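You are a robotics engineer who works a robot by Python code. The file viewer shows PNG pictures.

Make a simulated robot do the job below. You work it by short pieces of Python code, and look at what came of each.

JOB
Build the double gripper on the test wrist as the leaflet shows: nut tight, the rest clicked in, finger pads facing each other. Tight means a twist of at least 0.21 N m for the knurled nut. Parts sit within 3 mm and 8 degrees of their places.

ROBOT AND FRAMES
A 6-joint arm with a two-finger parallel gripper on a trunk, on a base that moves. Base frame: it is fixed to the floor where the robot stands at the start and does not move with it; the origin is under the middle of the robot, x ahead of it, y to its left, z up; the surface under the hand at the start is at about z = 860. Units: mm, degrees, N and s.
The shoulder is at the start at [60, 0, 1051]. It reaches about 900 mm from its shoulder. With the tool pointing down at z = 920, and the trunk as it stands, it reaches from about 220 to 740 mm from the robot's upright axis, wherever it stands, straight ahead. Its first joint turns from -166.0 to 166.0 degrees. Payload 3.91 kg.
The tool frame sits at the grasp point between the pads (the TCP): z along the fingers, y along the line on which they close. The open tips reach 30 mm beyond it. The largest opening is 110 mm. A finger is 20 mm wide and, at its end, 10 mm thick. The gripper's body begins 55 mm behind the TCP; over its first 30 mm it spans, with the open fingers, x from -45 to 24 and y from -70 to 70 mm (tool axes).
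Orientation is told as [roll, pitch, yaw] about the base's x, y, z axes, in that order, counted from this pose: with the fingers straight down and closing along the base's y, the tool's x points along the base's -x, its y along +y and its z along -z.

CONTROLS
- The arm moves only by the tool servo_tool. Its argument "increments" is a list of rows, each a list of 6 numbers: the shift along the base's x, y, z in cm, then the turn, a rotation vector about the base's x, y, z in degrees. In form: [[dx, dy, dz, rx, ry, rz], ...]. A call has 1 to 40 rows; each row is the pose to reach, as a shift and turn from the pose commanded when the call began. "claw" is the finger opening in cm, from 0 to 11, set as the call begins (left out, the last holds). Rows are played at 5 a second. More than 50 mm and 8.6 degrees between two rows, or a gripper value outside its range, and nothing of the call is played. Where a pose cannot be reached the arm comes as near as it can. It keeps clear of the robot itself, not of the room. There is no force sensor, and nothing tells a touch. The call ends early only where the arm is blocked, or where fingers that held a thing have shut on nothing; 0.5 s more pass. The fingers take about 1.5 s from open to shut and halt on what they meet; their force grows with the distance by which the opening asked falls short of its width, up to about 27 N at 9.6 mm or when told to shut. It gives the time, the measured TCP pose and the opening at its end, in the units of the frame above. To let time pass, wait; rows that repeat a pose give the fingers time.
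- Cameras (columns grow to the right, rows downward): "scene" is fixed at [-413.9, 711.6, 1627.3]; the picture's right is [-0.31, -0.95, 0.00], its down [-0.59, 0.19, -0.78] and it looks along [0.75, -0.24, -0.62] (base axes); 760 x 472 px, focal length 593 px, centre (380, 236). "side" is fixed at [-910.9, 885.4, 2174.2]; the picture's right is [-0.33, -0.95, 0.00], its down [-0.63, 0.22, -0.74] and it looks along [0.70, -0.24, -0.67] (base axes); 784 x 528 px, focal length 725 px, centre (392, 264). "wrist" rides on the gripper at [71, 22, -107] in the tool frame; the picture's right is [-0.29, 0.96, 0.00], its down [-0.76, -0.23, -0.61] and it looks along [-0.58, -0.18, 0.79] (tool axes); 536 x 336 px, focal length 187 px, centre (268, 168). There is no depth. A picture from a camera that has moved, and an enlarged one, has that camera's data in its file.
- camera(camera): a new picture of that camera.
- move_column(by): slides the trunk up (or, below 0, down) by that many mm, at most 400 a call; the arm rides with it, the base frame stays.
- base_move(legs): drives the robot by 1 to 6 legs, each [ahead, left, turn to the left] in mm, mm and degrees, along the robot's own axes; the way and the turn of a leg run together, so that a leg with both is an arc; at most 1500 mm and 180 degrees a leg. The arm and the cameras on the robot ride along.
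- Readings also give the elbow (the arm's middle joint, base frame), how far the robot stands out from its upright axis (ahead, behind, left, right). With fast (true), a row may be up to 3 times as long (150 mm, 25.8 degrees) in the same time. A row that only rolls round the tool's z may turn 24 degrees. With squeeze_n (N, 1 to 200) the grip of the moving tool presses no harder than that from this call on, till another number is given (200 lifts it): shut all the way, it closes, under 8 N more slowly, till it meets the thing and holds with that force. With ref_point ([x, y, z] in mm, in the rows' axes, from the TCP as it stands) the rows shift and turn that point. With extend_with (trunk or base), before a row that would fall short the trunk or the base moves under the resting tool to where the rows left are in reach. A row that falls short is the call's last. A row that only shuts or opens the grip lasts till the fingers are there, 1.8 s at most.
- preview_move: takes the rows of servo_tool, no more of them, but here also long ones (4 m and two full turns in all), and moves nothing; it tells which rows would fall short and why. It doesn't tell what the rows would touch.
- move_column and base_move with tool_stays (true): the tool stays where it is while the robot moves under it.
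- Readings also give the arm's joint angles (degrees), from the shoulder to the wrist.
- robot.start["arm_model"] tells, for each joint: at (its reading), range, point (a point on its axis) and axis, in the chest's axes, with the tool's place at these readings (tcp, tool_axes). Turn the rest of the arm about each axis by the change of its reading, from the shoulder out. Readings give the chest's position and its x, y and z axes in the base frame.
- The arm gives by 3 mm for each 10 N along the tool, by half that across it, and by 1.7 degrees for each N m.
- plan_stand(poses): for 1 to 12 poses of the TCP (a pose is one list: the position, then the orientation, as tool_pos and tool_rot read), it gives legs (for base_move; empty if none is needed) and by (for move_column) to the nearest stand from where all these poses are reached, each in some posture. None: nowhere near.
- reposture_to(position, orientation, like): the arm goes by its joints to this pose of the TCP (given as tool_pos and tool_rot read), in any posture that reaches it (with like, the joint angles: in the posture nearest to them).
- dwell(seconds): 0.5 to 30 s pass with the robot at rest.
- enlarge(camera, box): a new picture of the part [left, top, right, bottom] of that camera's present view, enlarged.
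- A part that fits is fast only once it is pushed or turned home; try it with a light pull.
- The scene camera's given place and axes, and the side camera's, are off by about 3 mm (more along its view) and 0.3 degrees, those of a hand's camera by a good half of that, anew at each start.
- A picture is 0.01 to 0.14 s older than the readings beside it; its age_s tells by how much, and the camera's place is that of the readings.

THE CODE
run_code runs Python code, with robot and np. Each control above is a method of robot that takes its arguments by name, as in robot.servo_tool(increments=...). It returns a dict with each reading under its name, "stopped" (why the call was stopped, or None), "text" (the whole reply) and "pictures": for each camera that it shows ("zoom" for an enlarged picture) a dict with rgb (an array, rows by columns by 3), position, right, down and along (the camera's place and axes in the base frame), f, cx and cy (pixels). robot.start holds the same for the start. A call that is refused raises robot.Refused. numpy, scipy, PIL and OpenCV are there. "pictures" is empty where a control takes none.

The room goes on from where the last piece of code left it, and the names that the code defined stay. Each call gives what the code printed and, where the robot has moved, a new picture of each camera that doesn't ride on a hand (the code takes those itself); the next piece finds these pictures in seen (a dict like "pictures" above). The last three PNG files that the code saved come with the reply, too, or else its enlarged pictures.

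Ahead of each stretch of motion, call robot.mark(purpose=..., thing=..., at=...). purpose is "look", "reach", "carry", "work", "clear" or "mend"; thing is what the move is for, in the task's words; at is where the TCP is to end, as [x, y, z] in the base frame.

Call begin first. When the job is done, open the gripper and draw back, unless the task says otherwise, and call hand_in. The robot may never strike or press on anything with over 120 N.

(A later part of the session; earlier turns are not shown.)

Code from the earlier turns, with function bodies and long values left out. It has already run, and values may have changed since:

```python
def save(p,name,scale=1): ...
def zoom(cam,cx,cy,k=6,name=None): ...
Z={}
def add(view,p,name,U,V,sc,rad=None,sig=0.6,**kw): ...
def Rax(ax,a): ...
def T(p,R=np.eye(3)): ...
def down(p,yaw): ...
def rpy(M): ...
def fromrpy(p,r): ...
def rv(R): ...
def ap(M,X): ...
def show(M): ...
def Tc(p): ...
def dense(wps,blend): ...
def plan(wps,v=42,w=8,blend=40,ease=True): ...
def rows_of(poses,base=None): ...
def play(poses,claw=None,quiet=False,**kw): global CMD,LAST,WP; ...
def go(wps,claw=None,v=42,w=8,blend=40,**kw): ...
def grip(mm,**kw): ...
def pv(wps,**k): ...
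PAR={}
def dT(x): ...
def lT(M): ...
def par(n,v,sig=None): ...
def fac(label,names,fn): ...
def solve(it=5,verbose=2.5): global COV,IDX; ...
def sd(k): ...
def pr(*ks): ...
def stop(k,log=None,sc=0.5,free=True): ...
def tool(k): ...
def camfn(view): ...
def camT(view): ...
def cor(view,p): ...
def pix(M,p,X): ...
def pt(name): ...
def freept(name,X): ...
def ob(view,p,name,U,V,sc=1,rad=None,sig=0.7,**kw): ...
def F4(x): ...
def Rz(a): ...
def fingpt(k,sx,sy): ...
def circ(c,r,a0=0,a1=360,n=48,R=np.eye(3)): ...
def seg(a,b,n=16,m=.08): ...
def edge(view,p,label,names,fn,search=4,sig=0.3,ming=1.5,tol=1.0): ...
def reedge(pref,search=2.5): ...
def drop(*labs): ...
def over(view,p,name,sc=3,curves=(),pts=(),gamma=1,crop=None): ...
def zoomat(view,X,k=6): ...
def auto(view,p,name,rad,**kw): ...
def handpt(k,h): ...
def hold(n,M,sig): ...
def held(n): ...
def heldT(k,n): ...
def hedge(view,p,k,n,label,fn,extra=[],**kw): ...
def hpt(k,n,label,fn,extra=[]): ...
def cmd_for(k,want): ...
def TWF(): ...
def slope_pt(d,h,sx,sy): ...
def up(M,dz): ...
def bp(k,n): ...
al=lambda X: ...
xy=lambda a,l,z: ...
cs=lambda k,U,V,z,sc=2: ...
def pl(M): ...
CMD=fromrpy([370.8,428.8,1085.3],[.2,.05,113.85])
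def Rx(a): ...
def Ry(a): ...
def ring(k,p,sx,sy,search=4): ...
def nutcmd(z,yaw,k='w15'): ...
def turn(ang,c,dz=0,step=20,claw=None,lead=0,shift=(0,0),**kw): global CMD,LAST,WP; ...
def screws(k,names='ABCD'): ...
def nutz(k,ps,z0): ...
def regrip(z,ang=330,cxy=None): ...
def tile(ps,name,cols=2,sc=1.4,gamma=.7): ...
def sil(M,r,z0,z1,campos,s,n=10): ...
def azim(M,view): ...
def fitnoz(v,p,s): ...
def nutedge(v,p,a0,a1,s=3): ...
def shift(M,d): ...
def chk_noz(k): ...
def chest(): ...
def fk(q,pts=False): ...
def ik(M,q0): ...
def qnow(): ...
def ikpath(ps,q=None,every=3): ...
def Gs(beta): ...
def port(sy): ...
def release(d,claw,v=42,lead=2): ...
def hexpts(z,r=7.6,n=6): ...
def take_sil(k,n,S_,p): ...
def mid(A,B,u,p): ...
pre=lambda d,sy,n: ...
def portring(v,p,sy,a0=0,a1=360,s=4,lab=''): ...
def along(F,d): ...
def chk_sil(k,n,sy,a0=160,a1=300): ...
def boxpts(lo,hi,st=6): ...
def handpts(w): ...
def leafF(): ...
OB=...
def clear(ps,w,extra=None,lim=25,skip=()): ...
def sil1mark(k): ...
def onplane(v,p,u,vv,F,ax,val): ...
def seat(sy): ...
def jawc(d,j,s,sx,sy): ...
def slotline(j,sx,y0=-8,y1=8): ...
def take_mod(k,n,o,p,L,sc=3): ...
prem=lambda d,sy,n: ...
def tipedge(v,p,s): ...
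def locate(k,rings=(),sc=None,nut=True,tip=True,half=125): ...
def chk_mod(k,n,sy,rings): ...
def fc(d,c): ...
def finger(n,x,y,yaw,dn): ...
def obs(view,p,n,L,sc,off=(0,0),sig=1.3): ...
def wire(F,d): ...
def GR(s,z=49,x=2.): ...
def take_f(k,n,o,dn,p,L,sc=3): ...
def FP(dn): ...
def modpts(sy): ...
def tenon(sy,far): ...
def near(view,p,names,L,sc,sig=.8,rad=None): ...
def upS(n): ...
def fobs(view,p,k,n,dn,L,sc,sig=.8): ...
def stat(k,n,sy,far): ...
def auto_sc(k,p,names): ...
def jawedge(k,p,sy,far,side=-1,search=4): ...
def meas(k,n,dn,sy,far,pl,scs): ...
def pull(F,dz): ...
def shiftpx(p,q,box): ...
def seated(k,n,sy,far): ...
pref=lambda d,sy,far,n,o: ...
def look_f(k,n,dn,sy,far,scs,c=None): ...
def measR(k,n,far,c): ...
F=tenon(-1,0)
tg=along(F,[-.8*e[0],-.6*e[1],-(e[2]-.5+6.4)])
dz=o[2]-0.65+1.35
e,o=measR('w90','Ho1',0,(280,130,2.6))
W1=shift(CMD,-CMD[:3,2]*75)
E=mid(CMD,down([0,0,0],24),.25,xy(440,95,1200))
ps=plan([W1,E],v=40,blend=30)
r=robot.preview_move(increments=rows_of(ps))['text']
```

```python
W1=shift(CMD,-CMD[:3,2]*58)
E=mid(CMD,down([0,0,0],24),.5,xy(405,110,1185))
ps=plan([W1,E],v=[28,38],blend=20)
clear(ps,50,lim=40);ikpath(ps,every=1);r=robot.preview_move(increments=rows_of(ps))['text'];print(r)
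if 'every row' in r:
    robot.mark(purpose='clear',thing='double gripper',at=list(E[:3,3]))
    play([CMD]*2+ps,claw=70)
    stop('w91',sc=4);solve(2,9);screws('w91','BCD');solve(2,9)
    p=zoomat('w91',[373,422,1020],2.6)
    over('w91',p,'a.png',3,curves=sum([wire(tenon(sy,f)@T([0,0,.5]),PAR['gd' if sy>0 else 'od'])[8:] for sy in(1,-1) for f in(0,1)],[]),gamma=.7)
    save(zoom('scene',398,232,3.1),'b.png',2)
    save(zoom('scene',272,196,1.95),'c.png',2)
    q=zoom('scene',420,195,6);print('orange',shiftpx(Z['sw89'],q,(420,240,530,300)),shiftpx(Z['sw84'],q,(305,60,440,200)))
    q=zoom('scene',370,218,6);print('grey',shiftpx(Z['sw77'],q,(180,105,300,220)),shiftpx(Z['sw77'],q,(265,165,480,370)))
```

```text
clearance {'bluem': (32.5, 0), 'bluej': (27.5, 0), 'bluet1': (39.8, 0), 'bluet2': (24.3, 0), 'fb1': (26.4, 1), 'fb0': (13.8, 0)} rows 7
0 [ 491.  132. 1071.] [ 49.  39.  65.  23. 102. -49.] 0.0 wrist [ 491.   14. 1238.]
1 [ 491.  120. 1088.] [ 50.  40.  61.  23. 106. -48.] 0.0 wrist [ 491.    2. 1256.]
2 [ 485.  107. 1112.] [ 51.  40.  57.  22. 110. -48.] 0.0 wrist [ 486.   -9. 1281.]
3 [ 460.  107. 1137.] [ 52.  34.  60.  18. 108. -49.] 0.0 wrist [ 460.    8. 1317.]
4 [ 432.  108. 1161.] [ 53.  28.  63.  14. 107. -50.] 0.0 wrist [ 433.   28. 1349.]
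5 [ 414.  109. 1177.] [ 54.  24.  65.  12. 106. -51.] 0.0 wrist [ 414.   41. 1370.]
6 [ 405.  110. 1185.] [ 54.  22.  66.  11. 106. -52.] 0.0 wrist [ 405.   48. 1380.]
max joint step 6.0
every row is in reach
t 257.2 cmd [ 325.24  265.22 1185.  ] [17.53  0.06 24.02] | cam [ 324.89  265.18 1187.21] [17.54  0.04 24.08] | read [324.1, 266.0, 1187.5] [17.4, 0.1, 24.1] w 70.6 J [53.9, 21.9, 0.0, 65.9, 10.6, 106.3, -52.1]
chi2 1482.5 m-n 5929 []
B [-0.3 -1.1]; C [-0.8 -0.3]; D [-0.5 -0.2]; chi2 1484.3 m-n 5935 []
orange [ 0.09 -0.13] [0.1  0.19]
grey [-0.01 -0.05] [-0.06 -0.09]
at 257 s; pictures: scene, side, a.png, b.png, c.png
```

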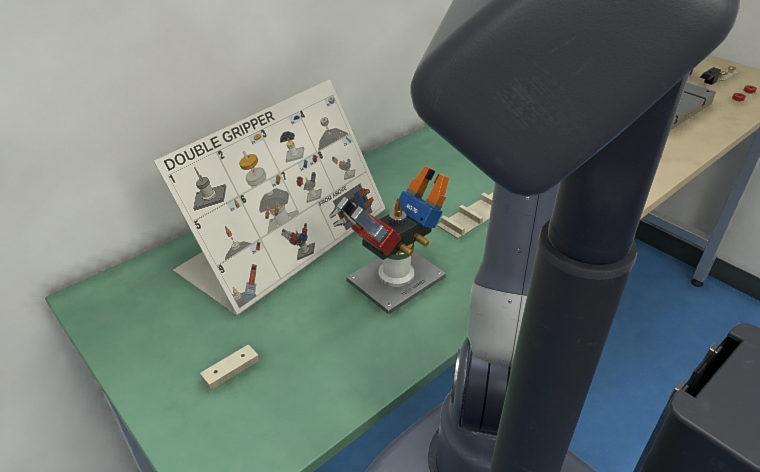

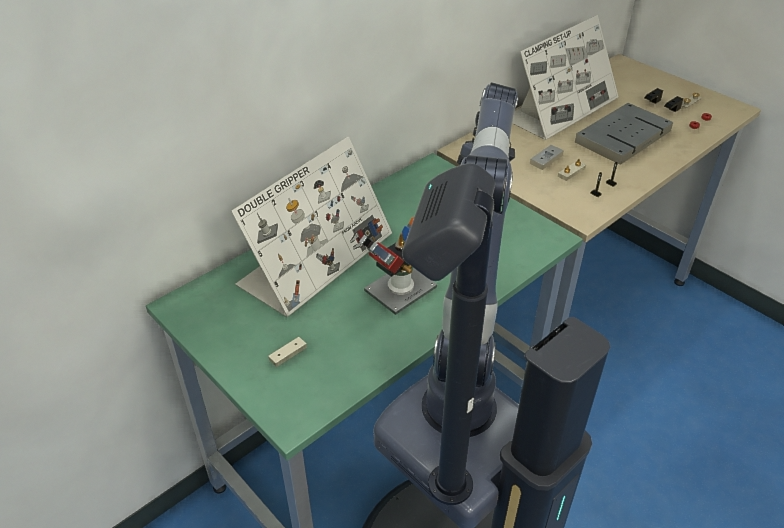

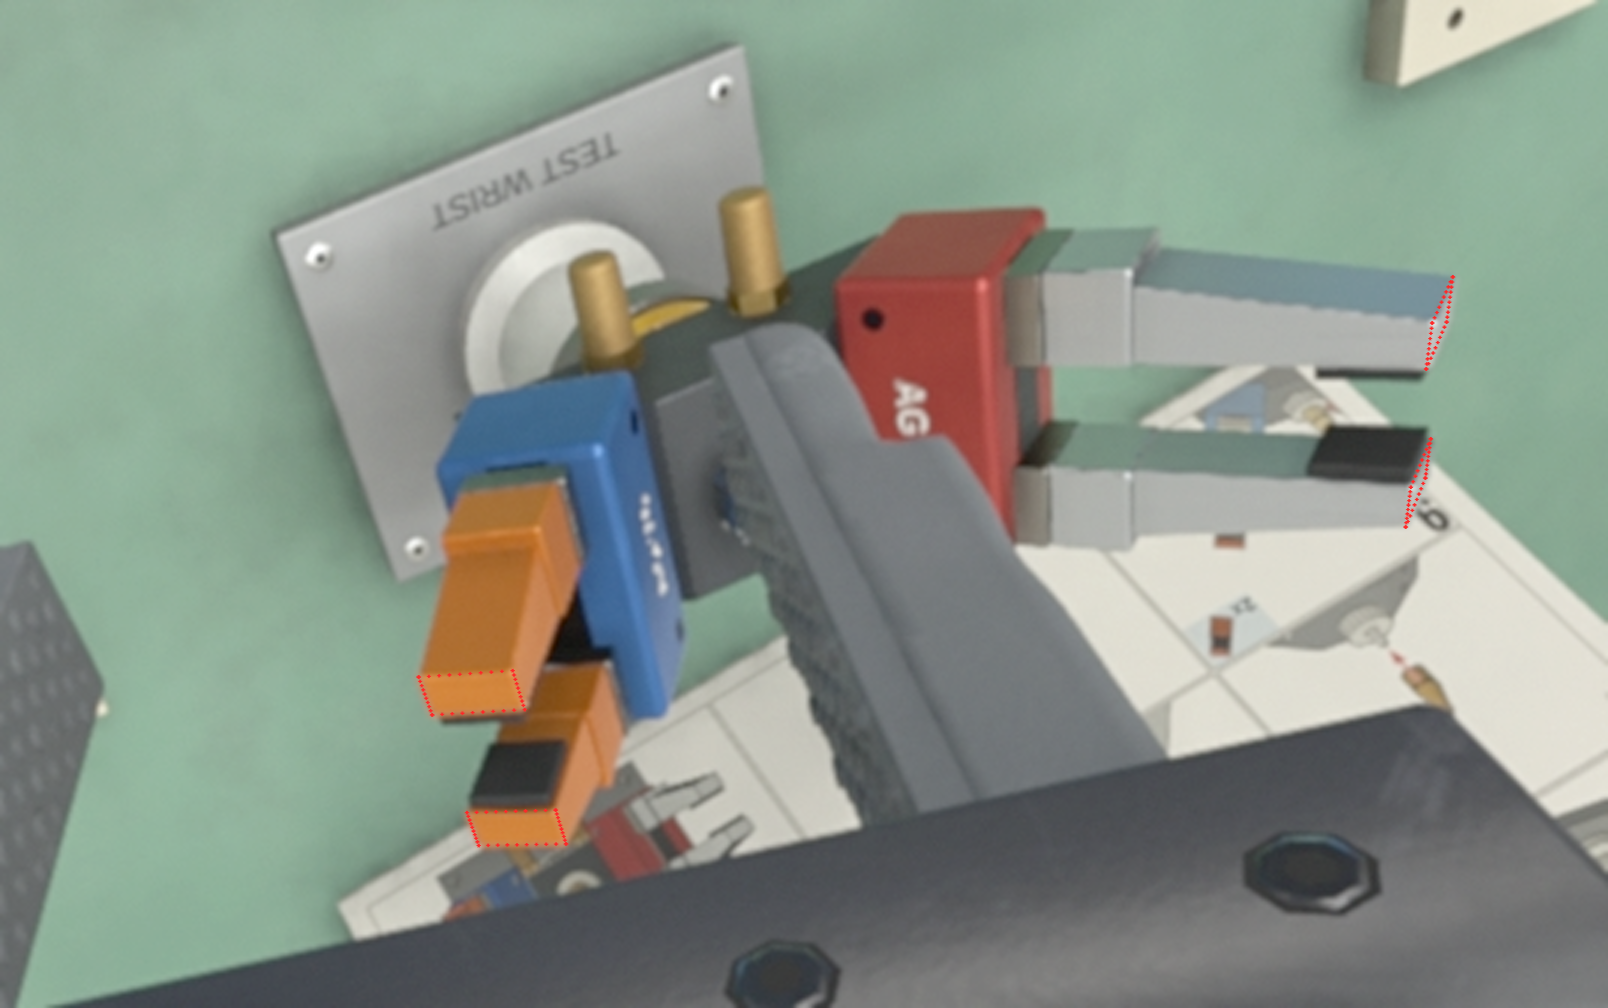

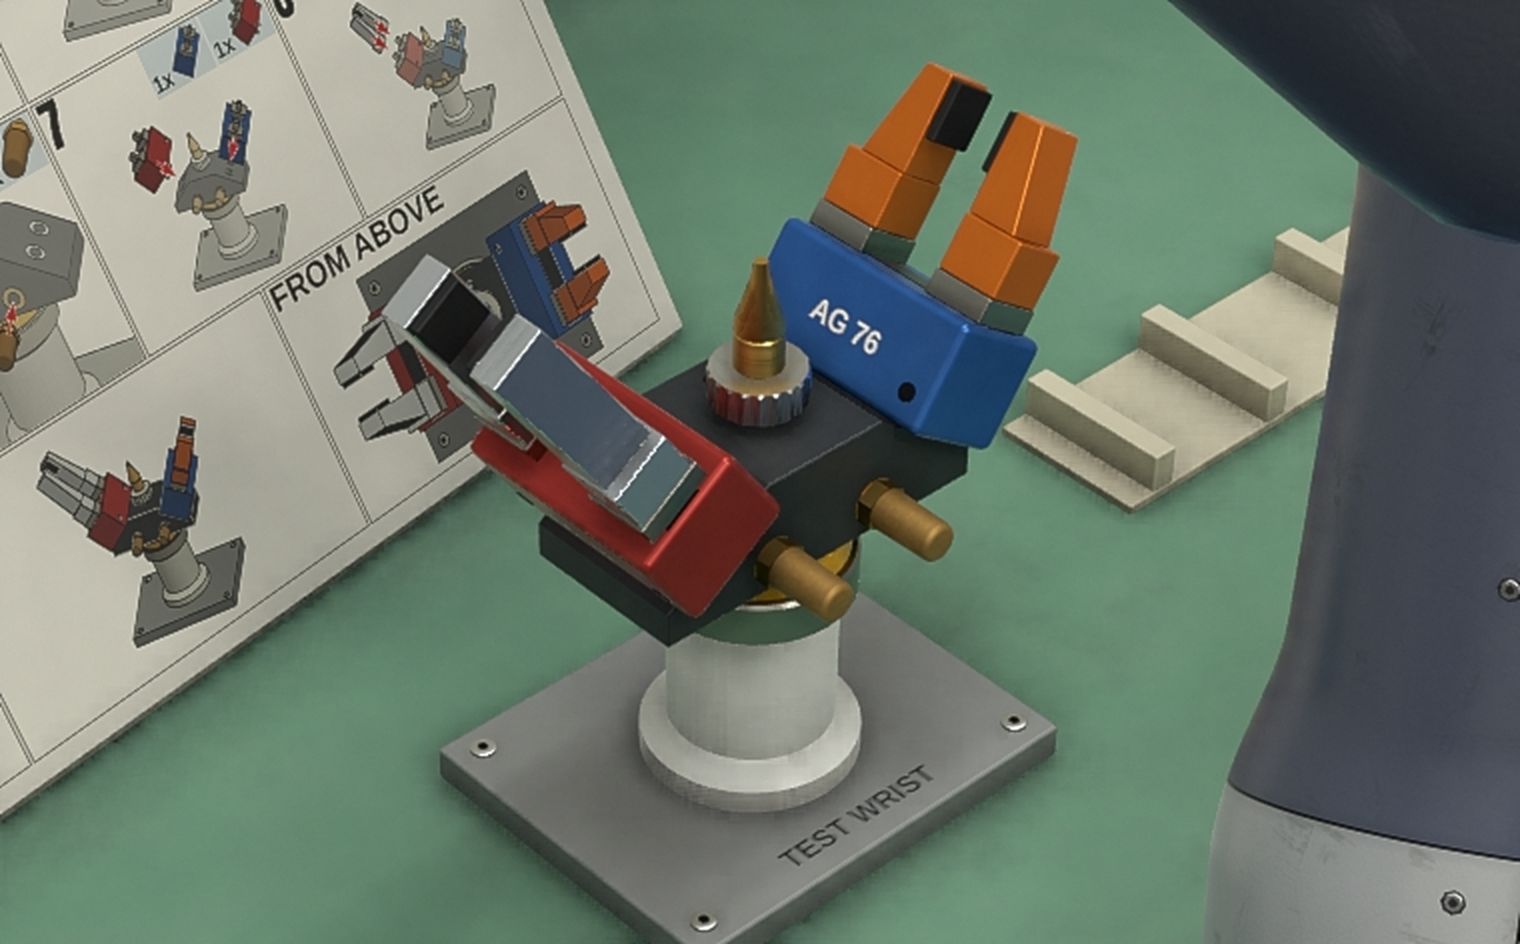

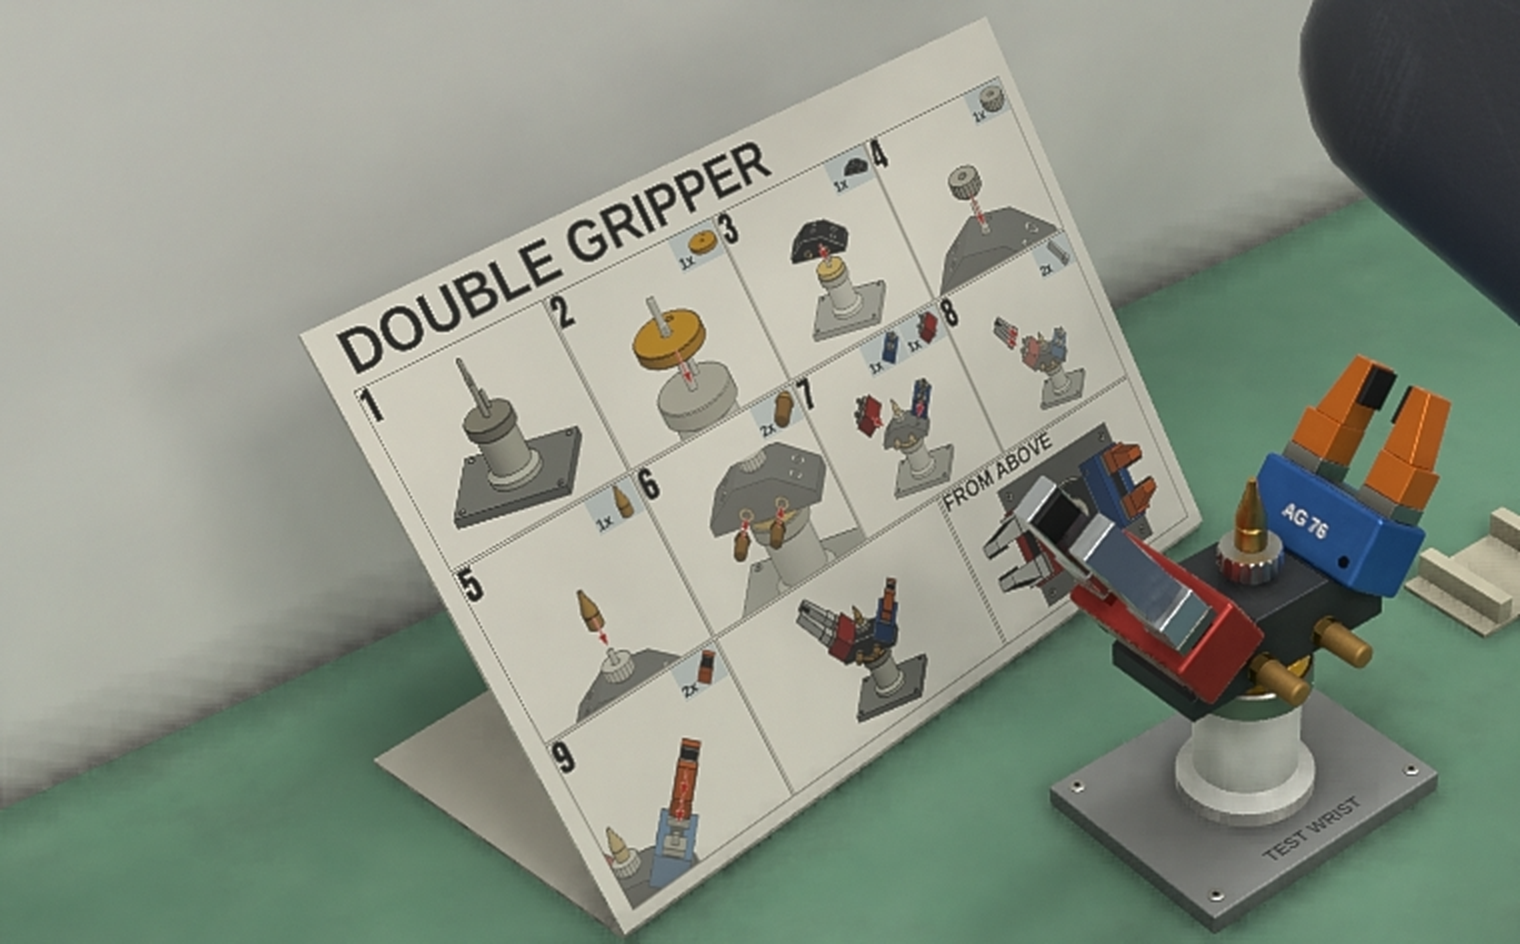

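Request:
hand_in()

```text
Handed in.
```

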